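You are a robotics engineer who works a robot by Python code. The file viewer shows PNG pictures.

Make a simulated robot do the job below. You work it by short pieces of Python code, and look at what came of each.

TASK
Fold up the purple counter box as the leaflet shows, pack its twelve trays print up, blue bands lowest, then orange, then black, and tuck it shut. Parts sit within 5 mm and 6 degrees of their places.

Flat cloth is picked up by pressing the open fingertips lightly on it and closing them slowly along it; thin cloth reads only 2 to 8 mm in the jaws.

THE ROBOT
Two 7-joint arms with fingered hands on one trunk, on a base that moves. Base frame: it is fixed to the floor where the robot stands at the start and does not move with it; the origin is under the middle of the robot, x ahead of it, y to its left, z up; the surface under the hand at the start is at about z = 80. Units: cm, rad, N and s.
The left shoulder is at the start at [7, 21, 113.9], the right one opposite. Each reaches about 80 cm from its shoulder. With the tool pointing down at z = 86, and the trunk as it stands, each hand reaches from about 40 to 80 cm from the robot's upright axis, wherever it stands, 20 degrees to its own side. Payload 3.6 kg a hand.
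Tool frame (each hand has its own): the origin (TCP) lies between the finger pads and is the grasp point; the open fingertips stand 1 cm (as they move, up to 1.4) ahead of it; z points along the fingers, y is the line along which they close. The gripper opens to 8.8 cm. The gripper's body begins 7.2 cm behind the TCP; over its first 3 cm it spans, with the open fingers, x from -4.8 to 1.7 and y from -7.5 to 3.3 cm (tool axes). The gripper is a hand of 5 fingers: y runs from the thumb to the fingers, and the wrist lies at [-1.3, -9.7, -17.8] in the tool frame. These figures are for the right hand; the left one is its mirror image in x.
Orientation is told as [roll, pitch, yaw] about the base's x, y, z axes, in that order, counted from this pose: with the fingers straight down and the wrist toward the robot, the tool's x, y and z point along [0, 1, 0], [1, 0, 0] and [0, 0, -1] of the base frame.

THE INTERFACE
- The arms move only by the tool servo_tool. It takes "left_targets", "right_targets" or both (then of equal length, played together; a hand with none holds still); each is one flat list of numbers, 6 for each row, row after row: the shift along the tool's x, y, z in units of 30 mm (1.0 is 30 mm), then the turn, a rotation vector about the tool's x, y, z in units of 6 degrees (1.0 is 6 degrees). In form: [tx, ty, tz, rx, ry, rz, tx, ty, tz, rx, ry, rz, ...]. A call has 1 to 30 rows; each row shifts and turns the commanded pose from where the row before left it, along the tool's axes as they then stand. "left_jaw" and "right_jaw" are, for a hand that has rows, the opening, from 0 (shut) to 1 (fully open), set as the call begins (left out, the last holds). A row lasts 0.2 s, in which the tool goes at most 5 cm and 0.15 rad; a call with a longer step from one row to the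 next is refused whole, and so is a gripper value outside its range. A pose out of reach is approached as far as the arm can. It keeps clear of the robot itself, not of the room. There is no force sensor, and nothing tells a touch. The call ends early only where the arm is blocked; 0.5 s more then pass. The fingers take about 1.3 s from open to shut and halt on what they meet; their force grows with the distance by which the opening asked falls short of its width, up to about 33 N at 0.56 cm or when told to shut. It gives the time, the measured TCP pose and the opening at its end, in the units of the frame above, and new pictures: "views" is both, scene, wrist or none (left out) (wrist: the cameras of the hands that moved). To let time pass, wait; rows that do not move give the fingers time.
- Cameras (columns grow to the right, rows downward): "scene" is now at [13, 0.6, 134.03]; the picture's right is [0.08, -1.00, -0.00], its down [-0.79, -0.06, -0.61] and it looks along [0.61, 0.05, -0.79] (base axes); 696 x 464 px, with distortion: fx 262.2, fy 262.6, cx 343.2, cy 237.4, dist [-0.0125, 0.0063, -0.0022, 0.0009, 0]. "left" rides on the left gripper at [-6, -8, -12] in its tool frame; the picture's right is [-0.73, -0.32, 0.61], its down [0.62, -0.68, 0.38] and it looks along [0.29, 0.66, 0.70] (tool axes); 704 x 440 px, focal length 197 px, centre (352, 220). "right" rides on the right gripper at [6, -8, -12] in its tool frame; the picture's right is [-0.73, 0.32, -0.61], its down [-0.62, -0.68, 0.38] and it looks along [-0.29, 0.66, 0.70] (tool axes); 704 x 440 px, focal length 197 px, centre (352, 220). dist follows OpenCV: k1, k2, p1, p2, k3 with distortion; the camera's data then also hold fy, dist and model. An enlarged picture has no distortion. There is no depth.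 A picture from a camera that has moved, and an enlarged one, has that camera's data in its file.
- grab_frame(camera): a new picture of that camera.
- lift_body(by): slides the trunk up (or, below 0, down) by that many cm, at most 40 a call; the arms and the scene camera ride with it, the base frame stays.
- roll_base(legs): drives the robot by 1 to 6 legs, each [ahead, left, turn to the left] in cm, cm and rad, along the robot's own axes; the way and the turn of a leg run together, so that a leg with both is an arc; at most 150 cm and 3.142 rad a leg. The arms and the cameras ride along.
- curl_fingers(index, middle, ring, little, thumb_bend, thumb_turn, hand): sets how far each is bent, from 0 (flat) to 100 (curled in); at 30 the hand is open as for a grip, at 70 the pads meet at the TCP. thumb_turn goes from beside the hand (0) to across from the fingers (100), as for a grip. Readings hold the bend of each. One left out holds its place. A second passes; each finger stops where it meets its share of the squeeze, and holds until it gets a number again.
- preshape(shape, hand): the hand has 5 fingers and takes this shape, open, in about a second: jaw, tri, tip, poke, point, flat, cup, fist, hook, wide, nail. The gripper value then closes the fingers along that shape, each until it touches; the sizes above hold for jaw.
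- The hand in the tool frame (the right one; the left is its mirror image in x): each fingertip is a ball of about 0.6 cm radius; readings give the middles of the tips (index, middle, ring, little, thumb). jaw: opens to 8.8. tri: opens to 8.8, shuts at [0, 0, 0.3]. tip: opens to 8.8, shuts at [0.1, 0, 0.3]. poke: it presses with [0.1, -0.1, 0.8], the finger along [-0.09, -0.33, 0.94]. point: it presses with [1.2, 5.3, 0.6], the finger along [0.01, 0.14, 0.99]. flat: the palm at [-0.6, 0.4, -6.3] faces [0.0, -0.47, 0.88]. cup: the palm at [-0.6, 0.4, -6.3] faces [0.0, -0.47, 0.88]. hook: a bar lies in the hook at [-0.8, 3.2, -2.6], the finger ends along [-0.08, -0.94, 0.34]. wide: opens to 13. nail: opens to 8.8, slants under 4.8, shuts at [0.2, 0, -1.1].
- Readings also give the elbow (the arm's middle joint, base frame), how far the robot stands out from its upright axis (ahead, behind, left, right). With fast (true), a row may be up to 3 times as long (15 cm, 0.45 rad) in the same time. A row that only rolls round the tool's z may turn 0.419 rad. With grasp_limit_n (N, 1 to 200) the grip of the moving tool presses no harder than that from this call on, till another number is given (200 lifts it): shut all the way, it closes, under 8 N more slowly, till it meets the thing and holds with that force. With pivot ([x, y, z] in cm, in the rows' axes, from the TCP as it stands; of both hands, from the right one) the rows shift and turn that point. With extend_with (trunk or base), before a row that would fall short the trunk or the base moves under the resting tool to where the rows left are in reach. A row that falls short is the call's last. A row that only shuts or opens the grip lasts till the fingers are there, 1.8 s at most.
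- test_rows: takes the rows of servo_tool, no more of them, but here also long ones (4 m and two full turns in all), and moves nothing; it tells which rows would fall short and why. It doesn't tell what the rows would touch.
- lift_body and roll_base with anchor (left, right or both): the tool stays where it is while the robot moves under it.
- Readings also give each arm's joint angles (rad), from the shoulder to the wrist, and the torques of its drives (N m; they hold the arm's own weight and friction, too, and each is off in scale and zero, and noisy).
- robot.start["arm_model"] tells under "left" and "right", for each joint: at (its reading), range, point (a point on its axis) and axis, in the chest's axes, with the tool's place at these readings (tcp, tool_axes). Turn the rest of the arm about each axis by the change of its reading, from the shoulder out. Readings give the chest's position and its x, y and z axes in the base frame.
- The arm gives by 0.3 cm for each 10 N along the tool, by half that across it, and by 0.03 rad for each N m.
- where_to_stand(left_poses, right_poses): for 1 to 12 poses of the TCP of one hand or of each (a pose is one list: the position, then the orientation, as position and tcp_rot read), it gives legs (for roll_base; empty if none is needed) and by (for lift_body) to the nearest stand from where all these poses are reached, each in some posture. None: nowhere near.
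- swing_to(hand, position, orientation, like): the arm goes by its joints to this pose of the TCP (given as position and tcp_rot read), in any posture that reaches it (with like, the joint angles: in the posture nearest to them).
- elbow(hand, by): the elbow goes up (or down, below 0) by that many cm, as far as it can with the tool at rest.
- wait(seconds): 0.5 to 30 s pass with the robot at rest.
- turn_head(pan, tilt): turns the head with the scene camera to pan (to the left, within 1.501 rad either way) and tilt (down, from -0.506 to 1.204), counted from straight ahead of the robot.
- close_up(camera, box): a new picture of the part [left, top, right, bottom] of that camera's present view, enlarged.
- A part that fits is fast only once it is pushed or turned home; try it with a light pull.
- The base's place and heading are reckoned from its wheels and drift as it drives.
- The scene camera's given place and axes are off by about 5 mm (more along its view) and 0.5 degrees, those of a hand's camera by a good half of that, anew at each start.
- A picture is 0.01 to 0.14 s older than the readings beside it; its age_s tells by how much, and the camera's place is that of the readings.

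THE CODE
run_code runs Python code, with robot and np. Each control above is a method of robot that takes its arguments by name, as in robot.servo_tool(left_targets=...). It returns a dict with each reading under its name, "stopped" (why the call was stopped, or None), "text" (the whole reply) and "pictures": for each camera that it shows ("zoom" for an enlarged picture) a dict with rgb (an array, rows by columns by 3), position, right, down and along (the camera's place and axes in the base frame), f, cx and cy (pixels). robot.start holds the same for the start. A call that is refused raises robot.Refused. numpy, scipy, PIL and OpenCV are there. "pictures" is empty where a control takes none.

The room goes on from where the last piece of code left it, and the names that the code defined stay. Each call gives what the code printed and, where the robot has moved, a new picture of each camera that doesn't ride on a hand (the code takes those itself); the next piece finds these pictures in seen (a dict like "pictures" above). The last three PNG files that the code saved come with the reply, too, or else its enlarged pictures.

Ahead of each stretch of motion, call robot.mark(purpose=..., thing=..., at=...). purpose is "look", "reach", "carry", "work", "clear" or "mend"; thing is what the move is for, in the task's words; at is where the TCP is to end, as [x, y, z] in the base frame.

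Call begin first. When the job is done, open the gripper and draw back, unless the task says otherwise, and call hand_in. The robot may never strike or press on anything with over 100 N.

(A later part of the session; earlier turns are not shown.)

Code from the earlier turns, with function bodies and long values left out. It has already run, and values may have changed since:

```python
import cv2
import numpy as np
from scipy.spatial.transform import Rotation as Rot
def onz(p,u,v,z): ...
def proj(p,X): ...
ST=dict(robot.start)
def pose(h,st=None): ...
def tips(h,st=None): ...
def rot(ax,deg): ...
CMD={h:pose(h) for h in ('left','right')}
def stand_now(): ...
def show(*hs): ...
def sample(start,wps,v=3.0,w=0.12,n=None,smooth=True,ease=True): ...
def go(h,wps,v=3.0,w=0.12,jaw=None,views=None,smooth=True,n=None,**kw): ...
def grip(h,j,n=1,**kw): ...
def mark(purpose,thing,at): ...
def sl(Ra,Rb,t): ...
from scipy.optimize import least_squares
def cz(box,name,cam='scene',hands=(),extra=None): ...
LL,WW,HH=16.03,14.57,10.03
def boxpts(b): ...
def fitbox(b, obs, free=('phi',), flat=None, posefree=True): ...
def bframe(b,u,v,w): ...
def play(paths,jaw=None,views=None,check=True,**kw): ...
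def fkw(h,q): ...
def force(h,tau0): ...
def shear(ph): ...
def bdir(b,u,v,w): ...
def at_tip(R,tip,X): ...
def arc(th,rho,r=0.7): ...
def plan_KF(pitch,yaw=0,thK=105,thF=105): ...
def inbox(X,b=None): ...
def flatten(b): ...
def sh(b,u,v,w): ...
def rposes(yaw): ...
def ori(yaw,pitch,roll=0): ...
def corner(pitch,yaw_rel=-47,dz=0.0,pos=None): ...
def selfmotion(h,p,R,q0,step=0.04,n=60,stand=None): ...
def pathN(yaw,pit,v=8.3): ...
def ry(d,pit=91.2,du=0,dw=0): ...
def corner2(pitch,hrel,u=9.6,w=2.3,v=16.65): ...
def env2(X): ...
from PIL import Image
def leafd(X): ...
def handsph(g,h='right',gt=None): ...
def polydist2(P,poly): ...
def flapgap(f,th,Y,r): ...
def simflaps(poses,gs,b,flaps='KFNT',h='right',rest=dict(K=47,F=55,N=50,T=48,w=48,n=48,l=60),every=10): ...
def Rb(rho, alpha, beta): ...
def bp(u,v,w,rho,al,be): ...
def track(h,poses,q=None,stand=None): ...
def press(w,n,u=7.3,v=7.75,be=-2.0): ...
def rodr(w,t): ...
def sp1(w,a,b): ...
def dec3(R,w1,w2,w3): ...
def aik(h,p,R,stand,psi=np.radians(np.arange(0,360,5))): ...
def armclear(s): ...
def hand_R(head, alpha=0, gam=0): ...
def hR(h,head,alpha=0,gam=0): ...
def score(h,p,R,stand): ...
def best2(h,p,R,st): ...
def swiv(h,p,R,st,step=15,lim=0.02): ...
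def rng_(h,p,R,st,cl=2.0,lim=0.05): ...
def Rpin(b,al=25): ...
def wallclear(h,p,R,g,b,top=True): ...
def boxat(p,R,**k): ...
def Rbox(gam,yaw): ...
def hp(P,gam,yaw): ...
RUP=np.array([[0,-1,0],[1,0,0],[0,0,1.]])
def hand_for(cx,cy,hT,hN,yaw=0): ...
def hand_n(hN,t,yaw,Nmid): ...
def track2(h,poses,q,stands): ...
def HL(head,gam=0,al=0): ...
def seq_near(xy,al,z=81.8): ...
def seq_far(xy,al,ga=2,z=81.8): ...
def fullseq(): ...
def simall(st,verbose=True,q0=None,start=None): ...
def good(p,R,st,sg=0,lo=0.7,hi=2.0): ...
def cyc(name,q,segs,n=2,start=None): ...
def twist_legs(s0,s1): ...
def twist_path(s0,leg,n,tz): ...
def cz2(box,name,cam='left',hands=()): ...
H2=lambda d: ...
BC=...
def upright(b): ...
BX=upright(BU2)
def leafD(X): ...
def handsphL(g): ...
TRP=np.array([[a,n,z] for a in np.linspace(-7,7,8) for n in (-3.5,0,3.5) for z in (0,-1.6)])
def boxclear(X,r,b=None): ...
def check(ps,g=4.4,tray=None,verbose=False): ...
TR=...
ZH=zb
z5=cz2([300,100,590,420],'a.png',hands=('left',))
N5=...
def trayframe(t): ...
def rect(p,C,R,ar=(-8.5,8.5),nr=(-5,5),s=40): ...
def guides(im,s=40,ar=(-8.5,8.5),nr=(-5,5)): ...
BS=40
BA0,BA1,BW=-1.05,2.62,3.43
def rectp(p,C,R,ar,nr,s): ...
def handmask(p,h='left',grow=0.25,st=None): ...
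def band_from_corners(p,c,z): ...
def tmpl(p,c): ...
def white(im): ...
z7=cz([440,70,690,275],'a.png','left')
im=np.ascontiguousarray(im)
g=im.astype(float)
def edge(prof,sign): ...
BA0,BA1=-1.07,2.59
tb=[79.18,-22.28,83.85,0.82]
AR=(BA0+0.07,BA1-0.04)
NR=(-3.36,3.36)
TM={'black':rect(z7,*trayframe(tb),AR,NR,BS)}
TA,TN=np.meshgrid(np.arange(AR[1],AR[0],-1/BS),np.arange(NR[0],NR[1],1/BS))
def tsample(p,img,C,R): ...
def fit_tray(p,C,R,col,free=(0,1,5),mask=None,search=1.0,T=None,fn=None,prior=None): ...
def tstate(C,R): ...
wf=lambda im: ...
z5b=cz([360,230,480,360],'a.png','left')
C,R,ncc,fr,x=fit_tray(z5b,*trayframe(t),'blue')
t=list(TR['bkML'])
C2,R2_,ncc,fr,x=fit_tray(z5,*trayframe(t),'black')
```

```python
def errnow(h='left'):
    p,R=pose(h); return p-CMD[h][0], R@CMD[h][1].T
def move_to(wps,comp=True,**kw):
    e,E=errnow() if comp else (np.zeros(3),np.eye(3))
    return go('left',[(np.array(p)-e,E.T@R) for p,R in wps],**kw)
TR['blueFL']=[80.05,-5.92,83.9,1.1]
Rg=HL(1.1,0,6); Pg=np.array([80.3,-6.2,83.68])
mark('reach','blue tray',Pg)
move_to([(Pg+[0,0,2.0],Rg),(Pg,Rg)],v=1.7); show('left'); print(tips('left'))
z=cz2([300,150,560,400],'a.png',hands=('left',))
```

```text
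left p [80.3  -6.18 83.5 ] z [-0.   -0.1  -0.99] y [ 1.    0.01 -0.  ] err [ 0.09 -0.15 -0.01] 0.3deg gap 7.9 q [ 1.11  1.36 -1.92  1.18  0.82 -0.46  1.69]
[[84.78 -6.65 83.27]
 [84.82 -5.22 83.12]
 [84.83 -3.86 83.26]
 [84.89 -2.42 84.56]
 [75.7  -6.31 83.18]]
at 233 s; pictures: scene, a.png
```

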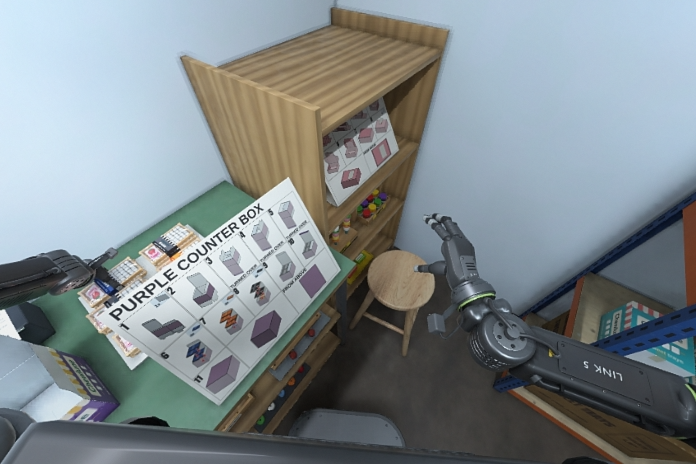

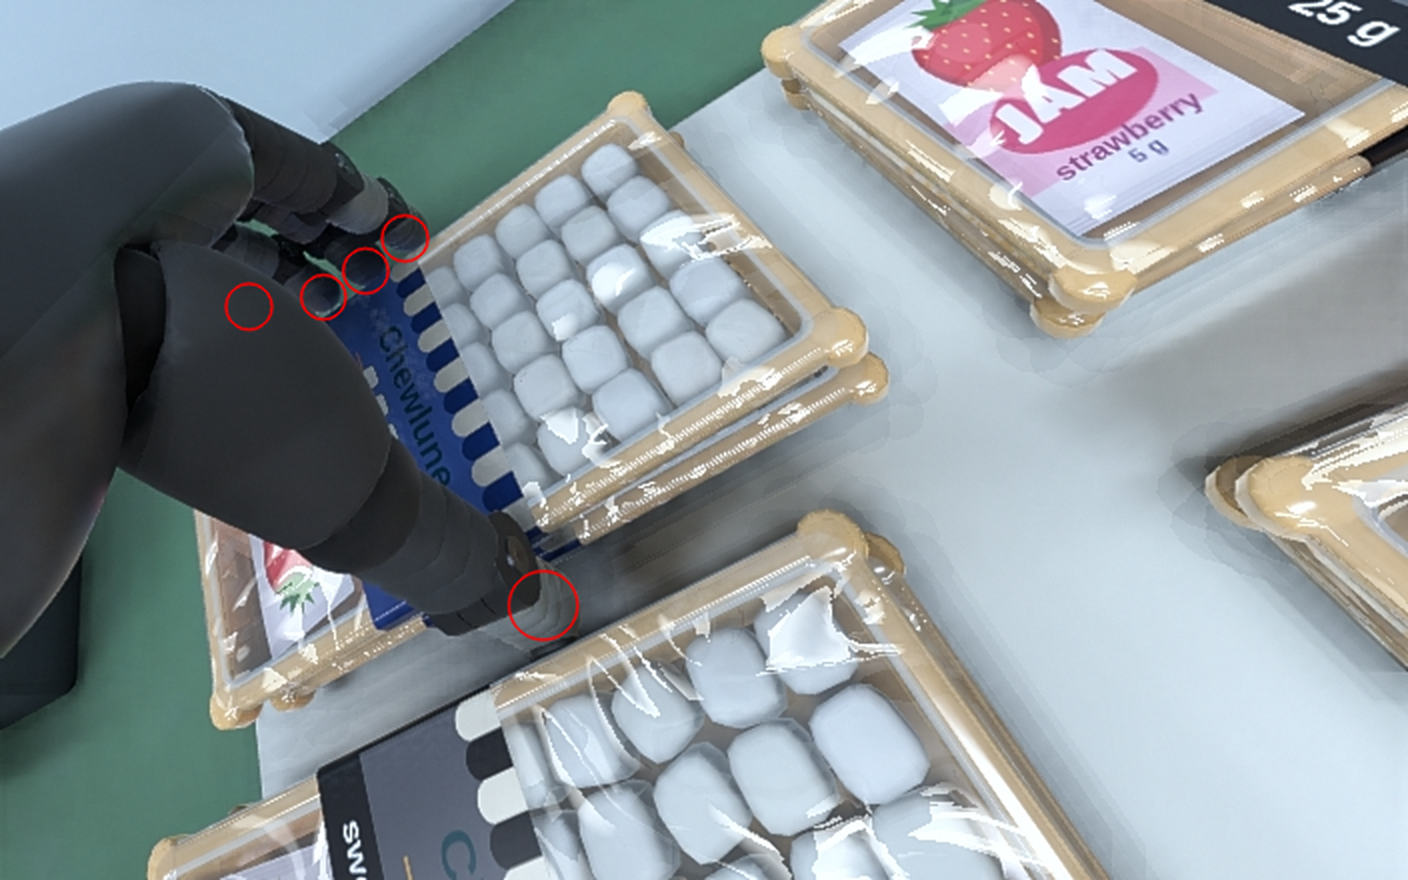

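```python
def hm(p,grow=0.5): return handmask(p,grow=grow)
zz=cz([345,200,450,330],'b.png','left')
C,R,ncc,fr,x=fit_tray(zz,*trayframe(TR['blueFL']),'blue',free=(0,1,2,5),mask=hm(zz),search=0.5); print('before',tstate(C,R),ncc,fr)
mark('carry','blue tray',Pg+[0,0,4])
grip('left',0.0,grasp_limit_n=8); print(ST['left_finger_gap'],ST['left_fingertips'],ST['time'])
z1=cz2([300,150,560,400],'a.png',hands=('left',))
zz=cz([345,200,450,330],'b.png','left')
C,R,ncc,fr,x=fit_tray(zz,C,R,'blue',free=(0,1,2,5),mask=hm(zz),search=0.5); print('gripped',tstate(C,R),ncc,fr)
show('left')
Image.fromarray(guides(rect(z1,C,R))).save('b.png')
```

```text
before [80.03, -6.01, 84.08, 0.35] 0.8709899 0.391565
6.74 [[-0.47, 3.91, 0.36], [0.93, 3.77, 0.32], [2.27, 3.8, 0.03], [3.56, 3.69, -1.08], [-0.05, -3.92, 0.24]] 233.9
gripped [80.28, -6.01, 84.07, 2.81] 0.9398333 0.27697787
left p [80.3  -6.19 83.48] z [-0.   -0.1  -0.99] y [ 1.    0.02 -0.  ] err [ 0.09 -0.16 -0.03] 0.2deg gap 6.74 q [ 1.11  1.35 -1.92  1.18  0.82 -0.46  1.69]
at 234 s; pictures: scene, a.png, b.png
```

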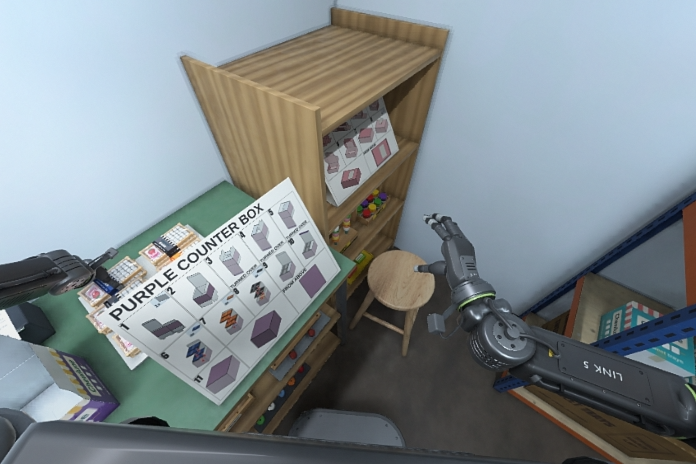

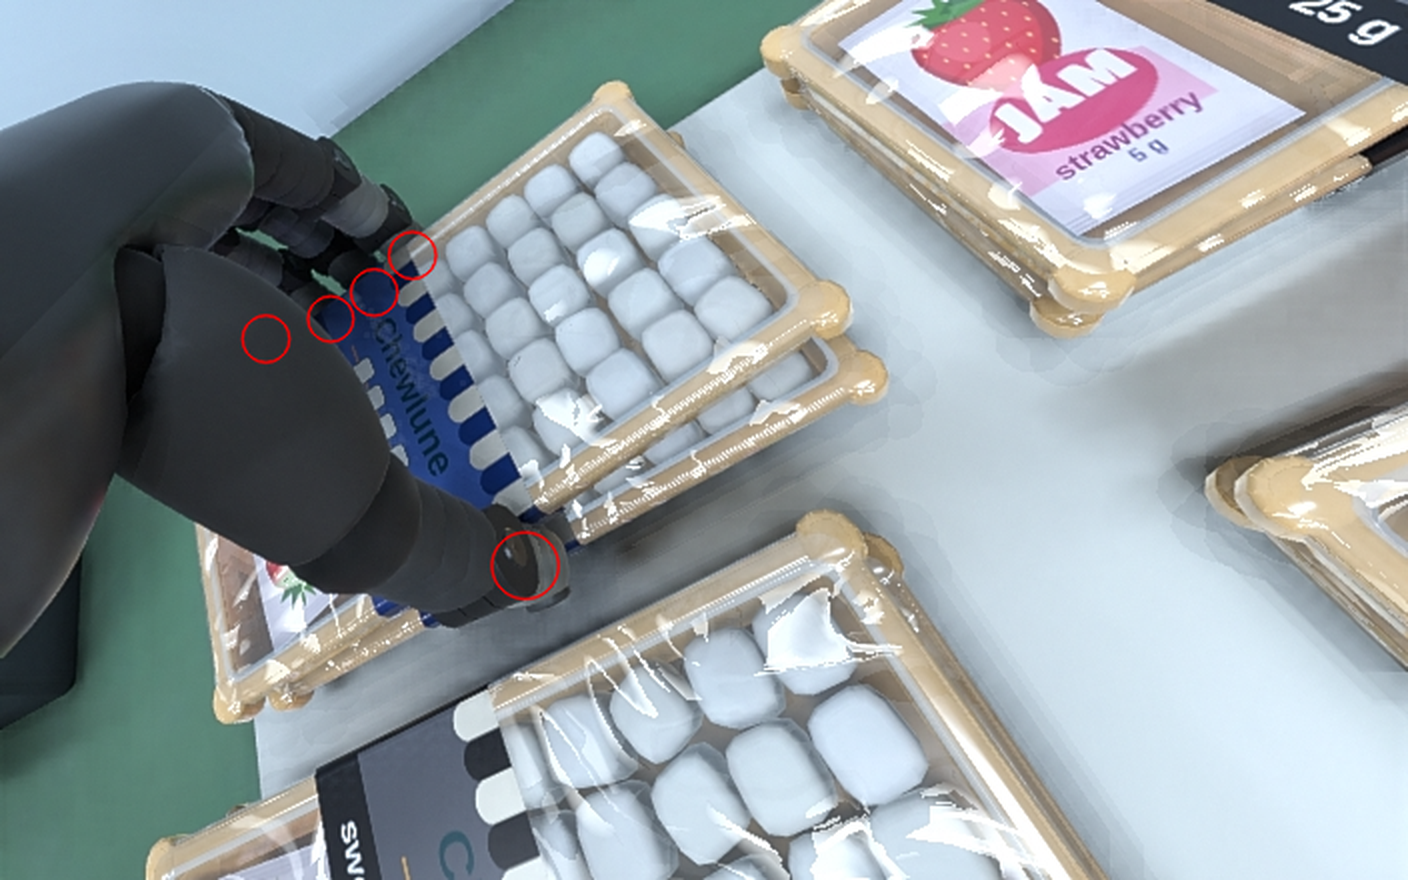

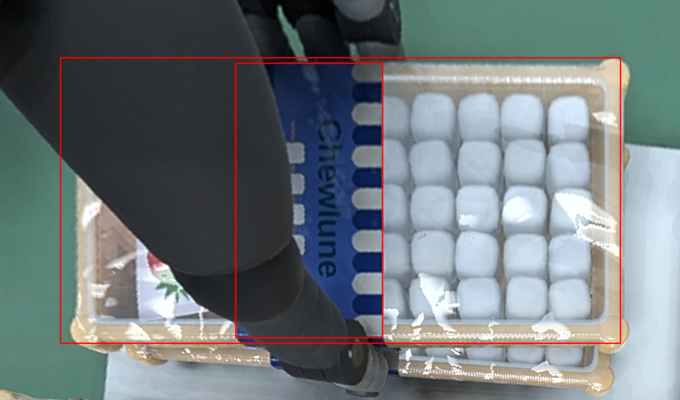

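```python
TH=1.62; FZ=0.06
def set_held(C,R):
    global HELD
    p,Rh=pose('left'); HELD=(Rh.T@(C-p),Rh.T@R)
def held_now():
    p,Rh=pose('left'); return p+Rh@HELD[0],Rh@HELD[1]
def hand4(C,R): Rh=R@HELD[1].T; return (C-Rh@HELD[0],Rh)
def tray_in(col,w0,tau,dv=0,du=0,b=None):
    b=b or BX; s=1 if col=='B' else -1; vc=LL/2+s*4.0+dv
    R=b['R']@rot([0,0,1],0.7*(b['phi']-90))@rot([1,0,0],s*tau); piv=sh(b,WW/2+du,vc-s*3.43,w0)
    return piv+R@[0,s*3.43,TH],R
def check(ps,g=4.4,tray=None,need=None):
    Sp,Nm=handsphL(g); o=track2('left',ps,ST['left_joint angles'],stand_now()); res={}
    for j,(p,R) in enumerate(ps):
        X=p+Sp[:,:3]@R.T; r=Sp[:,3]; N_=list(Nm)
        if tray is not None: X=np.vstack([X,p+(tray[0]+TRP@tray[1].T)@R.T]); r=np.r_[r,np.zeros(len(TRP))]; N_+=['tray']*len(TRP)
        c=boxclear(X,r); d=leafD(X)-r; c['leaf']=(d.min(),d.argmin())
        for k,(v,i) in c.items():
            if k not in res or v<res[k][0]: res[k]=(round(float(v),1),N_[i],j)
    m,cl,er=min(x['m'] for x in o),min(x['c'] for x in o),max(x['err'] for x in o)
    print('rows',len(ps),{k:v for k,v in res.items() if v[0]<3.0},'arm: m %.2f clr %.1f err %.1f'%(m,cl,er),o[-1]['q'].round(2),o[-1]['E'].round(0))
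    if need is not None:
        assert er<0.3 and cl>1.5 and res['leaf'][0]>1.5 and all(v[0]>=need.get(k,need['*']) for k,v in res.items()),'clearance'
    return o
C=C-0.24*R[:,0]; set_held(C,R); print(HELD[0],Rot.from_matrix(HELD[1]).as_rotvec(degrees=True))
P_,R_=CMD['left']; ENT=hand4(*tray_in('B',14.5,17,dv=-2.0))
W=[(P_+[0,0,3.5],R_),(np.array([73,-6.5,92.5]),sl(R_,ENT[1],0.35)),(np.array([63.5,-3.5,97.5]),sl(R_,ENT[1],0.9)),(np.array([59.5,6,98.3]),ENT[1]),ENT]
ps=sample(CMD['left'],W,v=3.0,w=0.12); o=check(ps,3.9,HELD); print(ENT[0])
WD=[hand4(*tray_in('B',10,18,dv=-1.6)),hand4(*tray_in('B',4,20,dv=-0.6)),hand4(*tray_in('B',0.3,21))]
ps2=sample(ENT,WD,v=2.0); o=check(ps+ps2,3.9,None)
Sp,Nm=handsphL(3.9)
for p,R in ps2[-5:]:
    c=boxclear(p+Sp[:,:3]@R.T,Sp[:,3]); print({k:(round(float(v),1),Nm[i]) for k,(v,i) in c.items()})
```

```text
[-0.12 -0.01 -0.58] [179.47  -2.86  -9.25]
rows 16 {'w': (0.7, 'tray', 15), 'l': (2.3, 'lit+', 11)} arm: m 0.15 clr 9.0 err 0.0 [ 1.29  2.42 -1.89  2.    1.4  -0.69  0.71] [ 33.  31. 131.]
[59.2  15.89 96.53]
rows 25 {'N': (1.6, 'palm', 24), 'Fw': (0.3, 'th', 24), 'w': (2.2, 'idx', 12), 'n': (1.4, 'palm', 24), 'l': (2.3, 'lit+', 11)} arm: m 0.15 clr 9.0 err 0.0 [ 1.53  2.19 -2.41  1.76  1.17 -0.45  0.88] [ 39.  29. 125.]
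{'T': (6.0, 'idx+'), 'N': (2.5, 'litP+'), 'Fw': (1.2, 'th'), 'Kw': (3.9, 'lit+'), 'w': (6.0, 'idx+'), 'n': (2.2, 'litP+'), 'l': (3.9, 'lit+')}
{'T': (5.9, 'idxP+'), 'N': (2.1, 'litP+'), 'Fw': (0.9, 'th'), 'Kw': (4.2, 'lit+'), 'w': (5.9, 'idxP+'), 'n': (1.9, 'litP+'), 'l': (4.5, 'lit+')}
{'T': (5.9, 'idxP+'), 'N': (1.9, 'litP+'), 'Fw': (0.7, 'th'), 'Kw': (4.5, 'lit+'), 'w': (5.4, 'cam'), 'n': (1.7, 'palm'), 'l': (5.3, 'idxP+')}
{'T': (5.9, 'idxP+'), 'N': (1.7, 'palm'), 'Fw': (0.4, 'th'), 'Kw': (4.7, 'lit+'), 'w': (3.9, 'cam'), 'n': (1.6, 'palm'), 'l': (6.0, 'idxP+')}
{'T': (5.9, 'idxP+'), 'N': (1.6, 'palm'), 'Fw': (0.3, 'th'), 'Kw': (4.8, 'lit+'), 'w': (3.3, 'cam'), 'n': (1.4, 'palm'), 'l': (6.3, 'idxP+')}
at 234 s; pictures: none, as the robot has not moved
```

```python
mark('carry','blue tray',ENT[0])
r=play({'left':ps}); show('left'); print(ST['left_elbow'],ST['left_finger_gap'])
def drawtray(im,p,C,R,col=(255,0,0)):
    def pl(X,closed=True):
        uv=proj(p,X); cv2.polylines(im,[np.round(uv*8).astype(np.int32)],closed,col,1,cv2.LINE_AA,3)
    pl(C+np.array([[-6.86,-3.43,0],[6.86,-3.43,0],[6.86,3.43,0],[-6.86,3.43,0]])@R.T); t=np.linspace(0,2*np.pi,17)
    for a in (-1,1):
        for n in (-1,1): pl(C+np.c_[a*6.63+0.4*np.cos(t),n*3.18+0.4*np.sin(t),-0.05+0*t]@R.T)
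def overlay(p,name,trays=(),b=None,sc=2):
    im=np.ascontiguousarray(cv2.resize(np.asarray(p['rgb']).astype(np.uint8),None,fx=sc,fy=sc,interpolation=cv2.INTER_CUBIC)); q=dict(p,f=p['f']*sc,fy=p.get('fy',p['f'])*sc,cx=(p['cx']+.5)*sc-.5,cy=(p['cy']+.5)*sc-.5)
    for C,R in trays: drawtray(im,q,C,R)
    if b is not None:
        P=boxpts(b)
        for k in ('A0','B0','C0','D0','A1','B1','C1','D1','w_1','w_2','w_3','n_2','n_3'):
            u,v=proj(q,P[k])[0]; cv2.drawMarker(im,(int(round(u)),int(round(v))),(255,255,0),cv2.MARKER_CROSS,11,1); cv2.putText(im,k,(int(u)+6,int(v)-6),0,0.45,(255,255,0),1)
    Image.fromarray(im).save(name)
z=cz([310,160,540,420],'a.png','left'); overlay(z,'a.png',[held_now()],BX)
```

```text
left p [59.09 15.73 96.63] z [-0.3  -0.1  -0.95] y [ 0.95 -0.04 -0.29] err [-0.11 -0.16  0.1 ] 0.3deg gap 6.53 q [ 1.33  2.44 -1.87  2.02  1.39 -0.75  0.7 ]
[32.21, 31.34, 129.91] 6.53
at 238 s; pictures: scene, a.png
```

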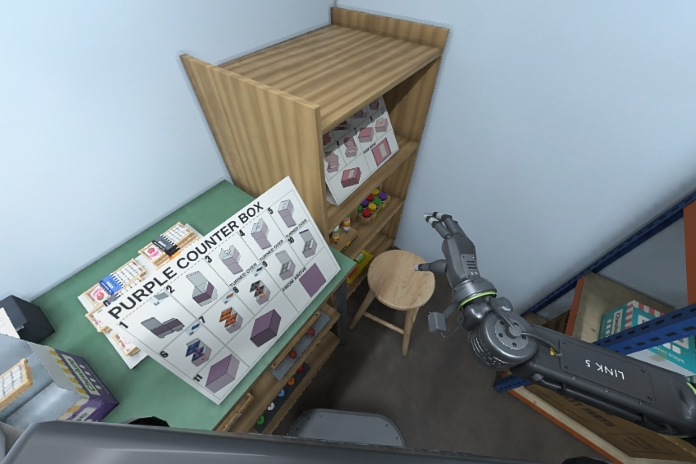

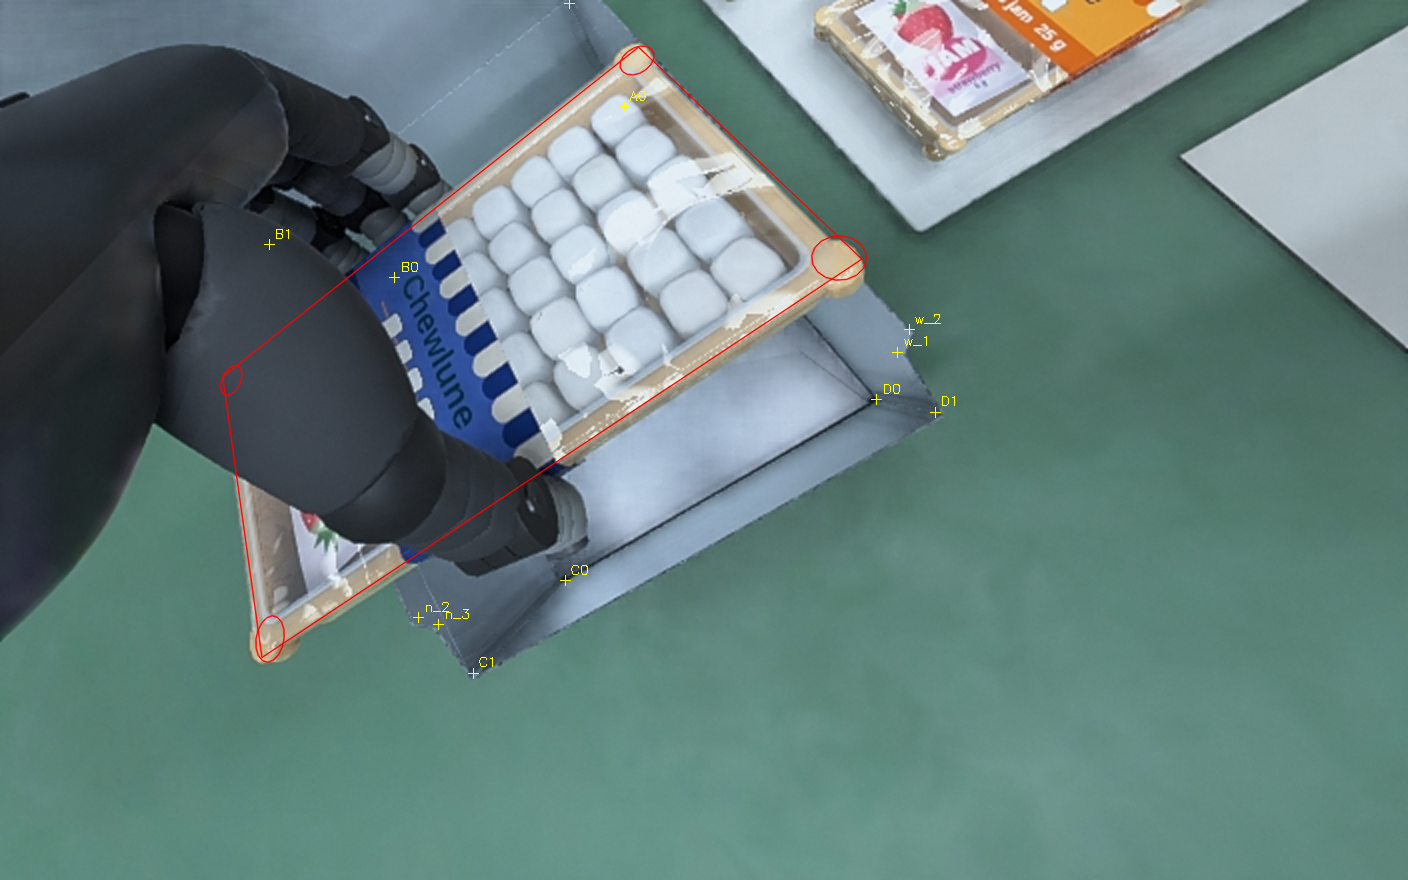

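```python
def gradmag(p,sg=1.0):
    im=cv2.GaussianBlur(np.asarray(p['rgb']).astype(np.float32),(0,0),sg); im=np.log(im+25)
    return cv2.Sobel(im,-1,1,0)/8,cv2.Sobel(im,-1,0,1)/8
def hidden(o,X,b):
    Y=inbox(X,b); O=inbox(o,b); t_=1/np.tan(np.radians(b['phi'])); Y[:,0]-=Y[:,1]*t_; O[0]-=O[1]*t_; D=Y-O; hid=np.zeros(len(Y),bool)
    for ax,c,top,lo,hi in ((0,0,HH+3.95,0.8,14),(0,0,HH,0,LL),(0,WW,HH+1.4,0.8,14),(0,WW,HH,0,LL),(1,0,HH,0,WW),(1,LL,HH,0,WW)):
        t=(c-O[ax])/np.where(np.abs(D[:,ax])<1e-9,1e-9,D[:,ax]); Q=O+t[:,None]*D; hid|=(t>0)&(t<0.985)&(Q[:,2]<top+0.1)&(Q[:,2]>0)&(Q[:,1-ax]>lo-0.1)&(Q[:,1-ax]<hi+0.1)
    return hid
def edgefit(p,model,x0,sig,mask,radii=(9,5,3),thr=0.012,vis=None):
    gx,gy=gradmag(p); x=np.array(x0,float); Hh,Ww=mask.shape
    for rad in radii:
        X,T_=model(x); uv=proj(p,X); tn=proj(p,X+0.05*T_)-uv; tn/=np.linalg.norm(tn,axis=1)[:,None]+1e-9; nn=np.c_[-tn[:,1],tn[:,0]]
        ok=(uv[:,0]>rad+2)&(uv[:,0]<Ww-rad-3)&(uv[:,1]>rad+2)&(uv[:,1]<Hh-rad-3); ok[ok]=mask[uv[ok,1].astype(int),uv[ok,0].astype(int)]>0
        if vis is not None: ok&=vis(x,X)
        s=np.arange(-rad,rad+.01,0.25); G=0
        for dt in (-2,0,2):
            Q=(uv[:,None]+s[None,:,None]*nn[:,None]+dt*tn[:,None]).astype(np.float32)
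            G=G+np.linalg.norm(cv2.remap(gx,Q[...,0],Q[...,1],cv2.INTER_LINEAR)*nn[:,None,0:1]+cv2.remap(gy,Q[...,0],Q[...,1],cv2.INTER_LINEAR)*nn[:,None,1:2],axis=2)/3
        j=(G*np.exp(-0.5*(s/rad/0.9)**2)).argmax(1); g=G[np.arange(len(j)),j]; ok&=(g>thr)&(j>0)&(j<len(s)-1)
        tg=(uv+s[j][:,None]*nn)[ok]; n2=nn[ok]; w=np.sqrt(np.minimum(g[ok],0.05)/0.05)*0.6
        sol=least_squares(lambda y:np.r_[w*((proj(p,model(y)[0][ok])-tg)*n2).sum(1),(y-x0)/sig],x,loss='cauchy',x_scale=sig); x=sol.x
    r_=np.abs(((proj(p,model(x)[0][ok])-tg)*n2).sum(1)); return x,tg,float(np.median(r_)),float((r_<1.2).mean()),int(ok.sum())
BEDG=[('C1','D1'),('D1','w_1'),('w_1','w_2'),('w_2','w_3'),('n_1','n_2'),('A1','B1'),('C0','D0'),('D0','A0'),('A0','B0'),('B0','C0'),('D0','D1'),('C0','C1'),('A0','A1'),('B0','B1'),('B1','C1'),('A1','D1')]
def traymask(p,C,R,m):
    X=C+np.array([[a,n,z] for a in (-7.3,7.3) for n in (-3.85,3.85) for z in (0.1,-1.7)])@R.T; cv2.fillConvexPoly(m,cv2.convexHull(proj(p,X).astype(np.int32)),0); return m
def fit_box(p,b=None,trays=(),sig=(0.5,0.5,0.3,0.4,0.4,2,1.0,3,3),edges=BEDG,radii=(10,5,3),wmin=-1,free_z=True):
    b=b or BX; c0=bframe(b,WW/2,LL/2,HH/2)
    def mk(x):
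        Q=Rot.from_rotvec(np.radians(x[3:6])).as_matrix(); return dict(b,p=c0+x[:3]+Q@(b['p']-c0),R=Q@b['R'],phi=b['phi']+x[6],w=b['w']+x[7],n=b['n']+x[8])
    P0=boxpts(b); ns=[max(3,int(np.linalg.norm(P0[i]-P0[j])*2)) for i,j in edges]
    def model(x):
        P=boxpts(mk(x)); X=[];T_=[]
        for (i,j),n in zip(edges,ns): t=((np.arange(n)+1)/(n+1))[:,None]; X.append(P[i]*(1-t)+P[j]*t); T_.append(np.tile(P[j]-P[i],(n,1))/np.linalg.norm(P[j]-P[i]))
        return np.vstack(X),np.vstack(T_)
    m=hm(p,0.6)
    for C,R in trays: traymask(p,C,R,m)
    x,tg,med,inl,n=edgefit(p,model,np.zeros(9),np.array(sig),m,radii,vis=lambda x,X:~hidden(p['position'],X,mk(x))&(inbox(X,mk(x))[:,2]>wmin))
    print('box fit d',x.round(2),'med %.2f inl %.2f n %d'%(med,inl,n)); return mk(x),tg
def tray_model():
    X=[];T_=[]
    for s in np.linspace(-6,6,25):
        for n in (-3.43,3.43): X.append([s,n,0]); T_.append([1,0,0])
    for s in np.linspace(-2.6,2.6,15):
        for a in (-6.86,6.86): X.append([a,s,-0.03]); T_.append([0,1,0])
    for a in (-1,1):
        for n in (-1,1):
            for t in np.radians(np.linspace(-25,115,10)): X.append([a*(6.63+0.4*np.cos(t)),n*(3.18+0.4*np.sin(t)),-0.06]); T_.append([-a*np.sin(t),n*np.cos(t),0])
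    return np.array(X,float),np.array(T_,float)
TX,TT=tray_model(); TNRM=np.cross(TT,[0,0,1.]); TNRM*=np.sign((TNRM*TX).sum(1))[:,None]
def fit_outline(p,C,R,sig=(0.3,0.3,0.2,1.5,1.5,2),radii=(8,4,3),mask=None,extra_vis=None):
    def mk(x): return C+R@x[:3],R@Rot.from_rotvec(np.radians(x[3:])).as_matrix()
    def model(x): C2,R2=mk(x); return C2+TX@R2.T,TT@R2.T
    def vis(x,X):
        d=p['position']-X; d/=np.linalg.norm(d,axis=1)[:,None]; v=((TNRM@mk(x)[1].T)*d).sum(1)<0.06
        return v if extra_vis is None else v&extra_vis(X)
    x,tg,med,inl,n=edgefit(p,model,np.zeros(6),np.array(sig),hm(p,0.55) if mask is None else mask,radii,vis=vis)
    print('tray fit d',x.round(2),'med %.2f inl %.2f n %d'%(med,inl,n)); return mk(x),tg
def report(C,R,b):
    Y=inbox(C+np.array([[a*7.02,n*3.18,-0.3] for a in (-1,1) for n in (-1,1)])@R.T,b); Y[:,0]-=Y[:,1]/np.tan(np.radians(b['phi'])); c=inbox(C,b); c[0]-=c[1]/np.tan(np.radians(b['phi']))
    Rr=b['R'].T@R; print('centre uvw',c.round(2),'gapT',Y[:2,0].round(2),'gapN',(WW-Y[2:,0]).round(2),'yaw %.1f roll %.1f pitch %.1f'%(np.degrees(np.arctan2(Rr[1,0],Rr[0,0])),np.degrees(np.arcsin(Rr[2,1])),np.degrees(np.arcsin(Rr[2,0]))),'phi %.1f'%b['phi']); return c
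def dots(name,pts,sc=2):
    im=np.ascontiguousarray(np.array(Image.open(name)))
    for u,v in pts: cv2.circle(im,(int(round((u+.5)*sc-.5)),int(round((v+.5)*sc-.5))),1,(0,255,255),-1)
    Image.fromarray(im).save(name)
z=cz([320,150,500,380],'a.png','left')
zz=cz([345,200,450,330],'b.png','left'); C,R=held_now(); Cb,Rb2,ncc,fr,x=fit_tray(zz,C+0.24*R[:,0],R,'blue',free=(0,1,2,3,5),mask=hm(zz),search=0); print('band',x.round(2),ncc)
(C,R),tg1=fit_outline(z,*held_now())
bf,tg2=fit_box(z,BX,[(C,R)])
report(C,R,bf); report(*held_now(),BX)
overlay(z,'a.png',[(C,R)],bf); dots('a.png',np.vstack([tg1,tg2]))
import os; os.remove('b.png')
```

```text
band [-1.41  2.13  2.49 20.18 13.31] 0.28534245
tray fit d [ 0.12  0.02  0.13 -0.15  0.82 -0.67] med 0.23 inl 1.00 n 44
box fit d [-0.02 -0.18  0.35 -0.33 -0.83  0.52  0.26  2.96  0.  ] med 0.60 inl 0.85 n 133
centre uvw [ 7.44  9.29 16.94] gapT [0.33 0.5 ] gapN [0.19 0.03] yaw 0.4 roll 17.6 pitch -0.5 phi 91.8
centre uvw [ 7.15  9.5  17.15] gapT [0.12 0.14] gapN [0.4  0.39] yaw 1.3 roll 17.0 pitch 0.2 phi 91.5
at 238 s; pictures: a.png
```

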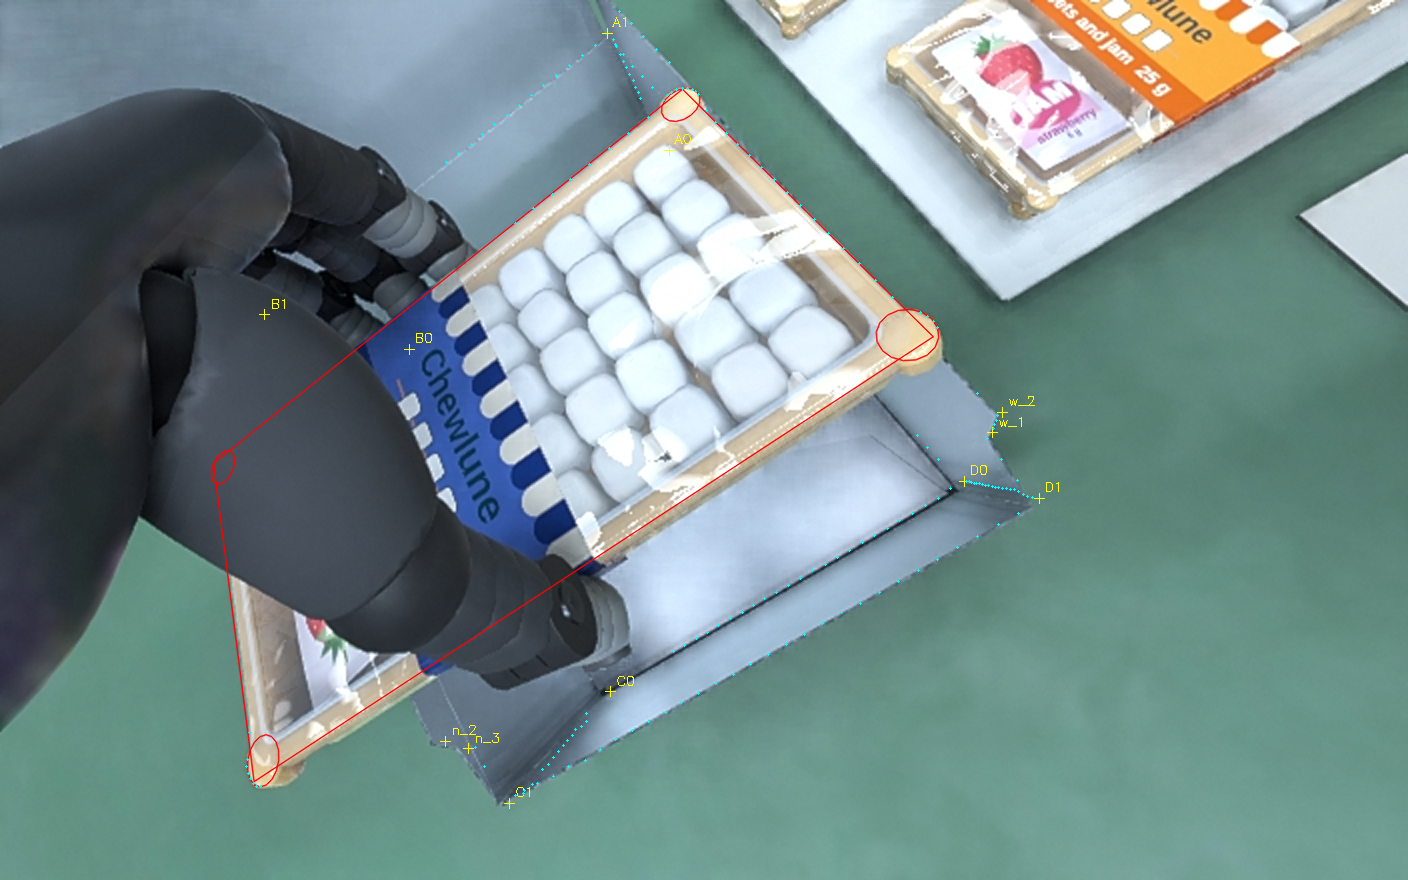

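```python
def edgefit2(p,model,x0,sig,mask,kinds,radii=(9,5,3),vis=None,points=None):
    im=np.asarray(p['rgb']).astype(np.float32); L=np.log(im+10); gr=cv2.GaussianBlur(L[...,1]-(L[...,0]+L[...,2])/2,(0,0),1.0); lum=cv2.GaussianBlur(np.log(im.mean(2)+10),(0,0),0.8)
    x=np.array(x0,float); Hh,Ww=mask.shape
    for rad in radii:
        X,T_=model(x); uv=proj(p,X); tn=proj(p,X+0.05*T_)-uv; tn/=np.linalg.norm(tn,axis=1)[:,None]+1e-9; nn=np.c_[-tn[:,1],tn[:,0]]
        ok=(uv[:,0]>rad+4)&(uv[:,0]<Ww-rad-5)&(uv[:,1]>rad+4)&(uv[:,1]<Hh-rad-5); ok[ok]=mask[uv[ok,1].astype(int),uv[ok,0].astype(int)]>0
        if vis is not None: ok&=vis(x,X)
        s=np.arange(-rad,rad+.01,0.25)
        def S(I,ds):
            o=0
            for dt in (-3,-1.5,0,1.5,3): Q=(uv[:,None]+(s+ds)[None,:,None]*nn[:,None]+dt*tn[:,None]).astype(np.float32); o=o+cv2.remap(I,Q[...,0],Q[...,1],cv2.INTER_LINEAR)/5
            return o
        Gs=np.abs(S(gr,1)-S(gr,-1))/0.05; l0,l1,l2=S(lum,0),S(lum,2),S(lum,-2)
        G=np.where(kinds[:,None]==0,Gs,np.where(kinds[:,None]==1,(l1+l2-2*l0)/0.10*(np.minimum(l1,l2)>l0-0.02),(np.minimum(l0-l1,l0-l2))/0.025))
        j=(G*np.exp(-0.5*(s/rad/1.2)**2)).argmax(1); g=G[np.arange(len(j)),j]; ok&=(g>1)&(j>0)&(j<len(s)-1)
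        tg=(uv+s[j][:,None]*nn)[ok]; n2=nn[ok]
        def res(y):
            out=[0.5*((proj(p,model(y)[0][ok])-tg)*n2).sum(1),(y-x0)/sig]
            if points is not None: out.append(points(y))
            return np.concatenate(out)
        x=least_squares(res,x,loss='soft_l1',x_scale=sig).x
    r_=np.abs(((proj(p,model(x)[0][ok])-tg)*n2).sum(1)); return x,tg,float(np.median(r_)),float((r_<1.2).mean()),[int((ok&(kinds==k)).sum()) for k in range(3)]
BEDG=[('C1','D1',0),('D1','w_1',0),('w_1','w_2',0),('w_2','w_3',0),('n_1','n_2',0),('n_2','n_3',0),('n_3','n_4',0),('C0','D0',1),('D0','A0',1),('A0','B0',1),('B0','C0',1),('A1','B1',2),('B1','C1',2),('A1','D1',2),('l_0','l_1',0),('l_2','l_3',0)]
def fit_box(p,b=None,trays=(),sig=(0.6,0.6,0.3,0.3,0.3,2,1.0,3,3,10),edges=BEDG,radii=(10,5,3),pts=None,floor=True):
    b=b or BX; c0=bframe(b,WW/2,LL/2,HH/2); edges=[e for e in edges if floor or e[2]!=1]
    def mk(x):
        Q=Rot.from_rotvec(np.radians(x[3:6])).as_matrix(); return dict(b,p=c0+x[:3]+Q@(b['p']-c0),R=Q@b['R'],phi=b['phi']+x[6],w=b['w']+x[7],n=b['n']+x[8],l=b['l']+x[9])
    P0=boxpts(b); ns=[max(4,int(np.linalg.norm(P0[i]-P0[j])*(1 if i[0]=='l' else 2))) for i,j,k in edges]; kinds=np.concatenate([np.full(n,e[2]) for e,n in zip(edges,ns)])
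    def model(x):
        P=boxpts(mk(x)); X=[];T_=[]
        for (i,j,k),n in zip(edges,ns): t=((np.arange(n)+1)/(n+1))[:,None]; X.append(P[i]*(1-t)+P[j]*t); T_.append(np.tile(P[j]-P[i],(n,1))/np.linalg.norm(P[j]-P[i]))
        return np.vstack(X),np.vstack(T_)
    m=hm(p,0.6)
    for C,R in trays: traymask(p,C,R,m)
    pf=None if not pts else (lambda y:np.concatenate([(proj(p,boxpts(mk(y))[k])[0]-uv)*1.5 for k,uv in pts.items()]))
    x,tg,med,inl,n=edgefit2(p,model,np.zeros(10),np.array(sig),m,kinds,radii,vis=lambda x,X:~hidden(p['position'],X,mk(x)),points=pf)
    print('box fit d',x.round(2),'med %.2f inl %.2f'%(med,inl),n); return mk(x),tg
bf,tg2=fit_box(z,BX,[(C,R)]); report(C,R,bf)
bm=fitbox(BX,[(z,H2(dict(D1=(1038,503),C1=(502,806),D0=(957,490),w_2=(1003,411),w_1=(993,432),A1=(607,33),n_2=(440,742))))],free=('phi','w')); report(C,R,bm)
overlay(z,'a.png',[(C,R)],bf); dots('a.png',np.vstack([tg1,tg2]))
```

```text
box fit d [-0.06 -0.02  0.41  0.15 -0.6  -0.05  0.16  1.65  0.    0.25] med 0.26 inl 1.00 [50, 28, 6]
centre uvw [ 7.34  9.3  16.88] gapT [0.26 0.37] gapN [0.26 0.16] yaw 1.0 roll 17.4 pitch -0.9 phi 91.7
fit {'phi': 91.9, 'w': 0.5} A0 [68.54  8.55 80.44] e1 [0.03 1.   0.02] ez [-0.01 -0.02  1.  ] res [('D1', 1.6), ('C1', 0.2), ('D0', 1.2), ('w_2', 0.3), ('w_1', 0.7), ('A1', 1.1), ('n_2', 0.8)]
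centre uvw [ 7.6   9.33 16.82] gapT [0.48 0.67] gapN [ 0.05 -0.13] yaw 0.7 roll 17.3 pitch -1.9 phi 91.9
at 238 s; pictures: a.png
```

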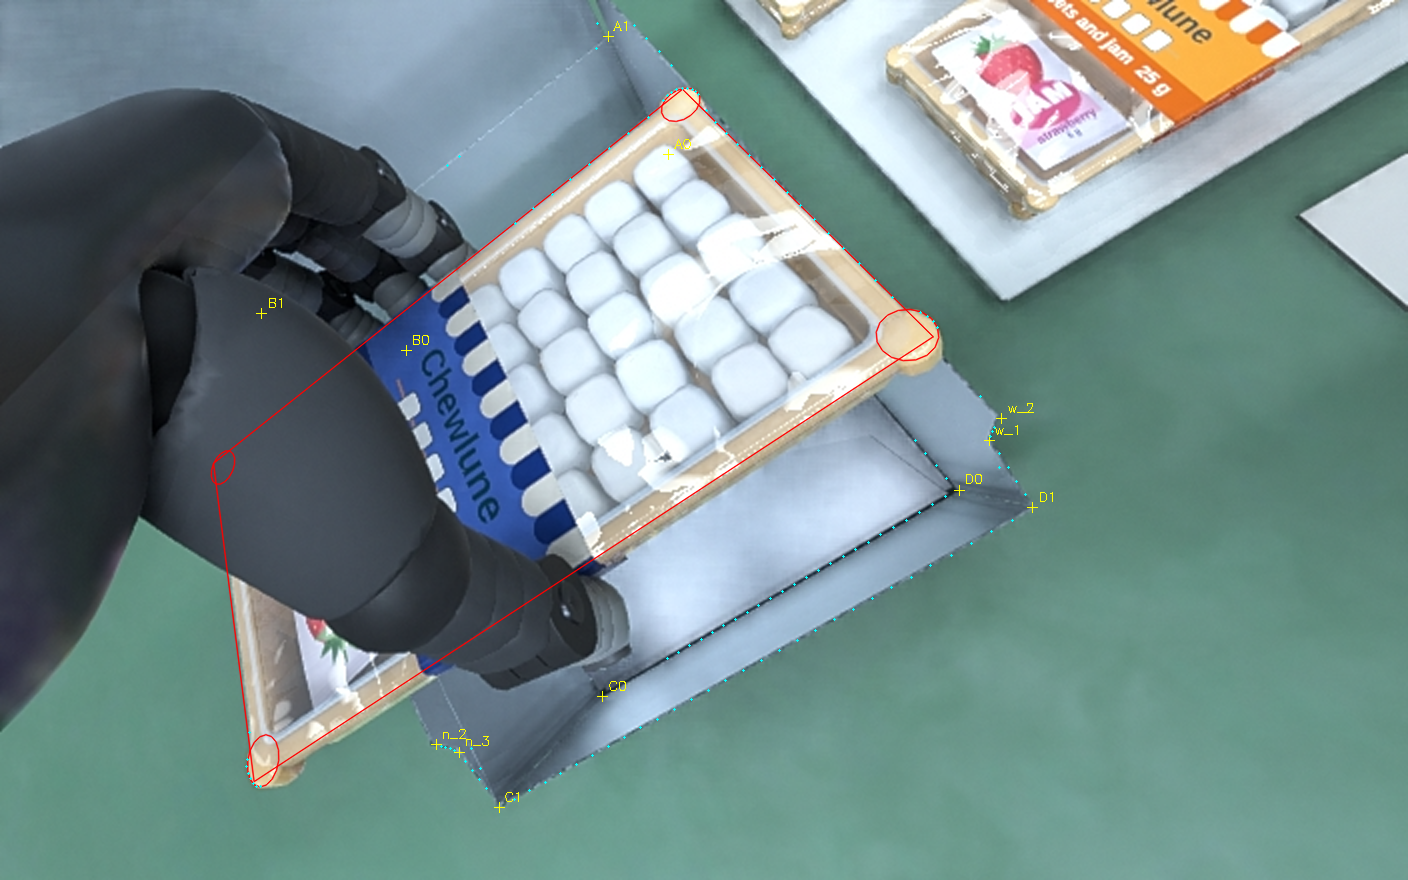

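```python
def upr(b,at=(WW/2,LL/2,HH)):
    c=bframe(b,*at); yaw=np.degrees(np.arctan2(-b['R'][0,0],b['R'][1,0])); R=rot([0,0,1],yaw)@RUP; return dict(b,R=R,p=c-R@np.array(at))
set_held(C,R); BX=upr(bf); print(BX['p'])
WD=[hand4(*tray_in('B',11,18,dv=-1.7,du=-0.03)),hand4(*tray_in('B',5,20,dv=-0.7)),hand4(*tray_in('B',0.9,21,dv=-0.15))]
e,E=errnow(); ps=sample(CMD['left'],[(p-e,E.T@R_) for p,R_ in WD],v=1.8); o=check(ps,3.9,None,need={'*':0.1})
mark('carry','blue tray',WD[-1][0])
play({'left':ps}); show('left'); print(ST['left_finger_gap'],inbox(tips('left')))
z=cz([300,110,620,440],'a.png','left'); overlay(z,'a.png',[held_now()],BX)
```

```text
[68.4   8.42 80.46]
rows 9 {'N': (1.7, 'palm', 8), 'Fw': (0.5, 'th', 8), 'n': (1.6, 'palm', 8), 'l': (2.9, 'lit+', 0)} arm: m 0.15 clr 18.1 err 0.0 [ 1.54  2.22 -2.35  1.8   1.17 -0.53  0.86] [ 37.  30. 124.]
left p [57.48 15.48 83.28] z [-0.36 -0.08 -0.93] y [ 0.93 -0.04 -0.36] err [ 0.02 -0.41 -0.04] 0.3deg gap 6.6 q [ 1.56  2.24 -2.35  1.8   1.15 -0.54  0.86]
6.6 [[ 5.99  7.75  1.12]
 [ 7.61  7.72  1.12]
 [ 8.98  7.79  1.39]
 [10.3   7.53  2.1 ]
 [ 6.65 15.05  3.99]]
at 241 s; pictures: scene, a.png
```

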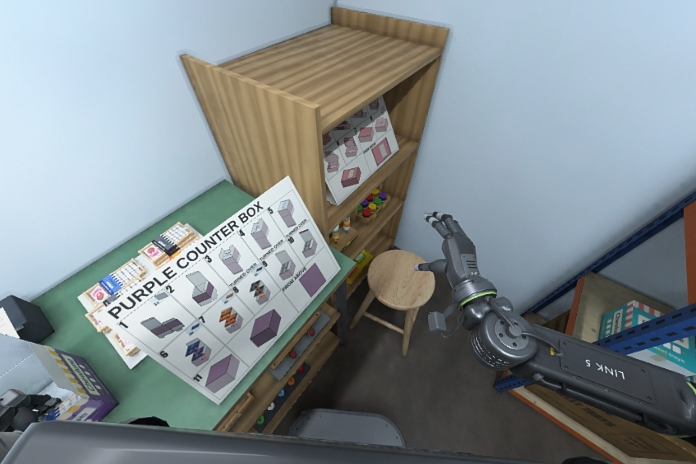

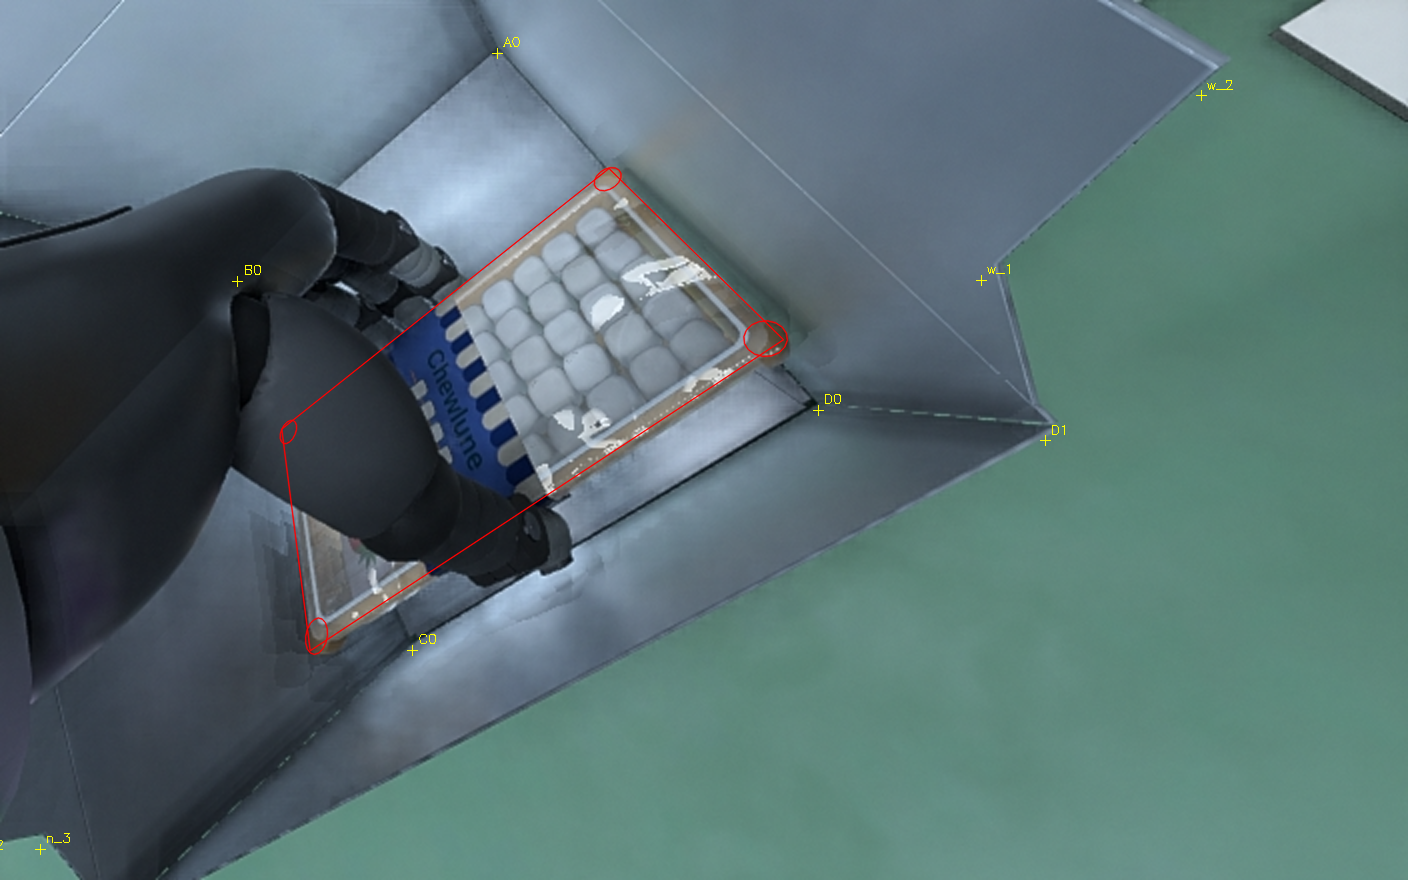

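```python
C,R=held_now()
bf,tg2=fit_box(z,BX,[(C,R)],radii=(16,8,4,3)); report(C,R,bf); print(inbox(tips('left'),bf))
overlay(z,'a.png',[(C,R)],bf); dots('a.png',tg2)
```

```text
box fit d [ 0.09 -0.13  0.06 -0.17 -0.46 -0.03  0.17  1.28  0.73  0.  ] med 0.52 inl 0.91 [34, 44, 26]
centre uvw [ 7.22 11.03  3.47] gapT [0.16 0.24] gapN [0.37 0.28] yaw 1.0 roll 21.2 pitch 0.0 phi 91.8
[[ 6.13  7.88  1.06]
 [ 7.75  7.85  1.06]
 [ 9.12  7.92  1.34]
 [10.44  7.66  2.05]
 [ 6.78 15.16  4.  ]]
at 241 s; pictures: a.png
```

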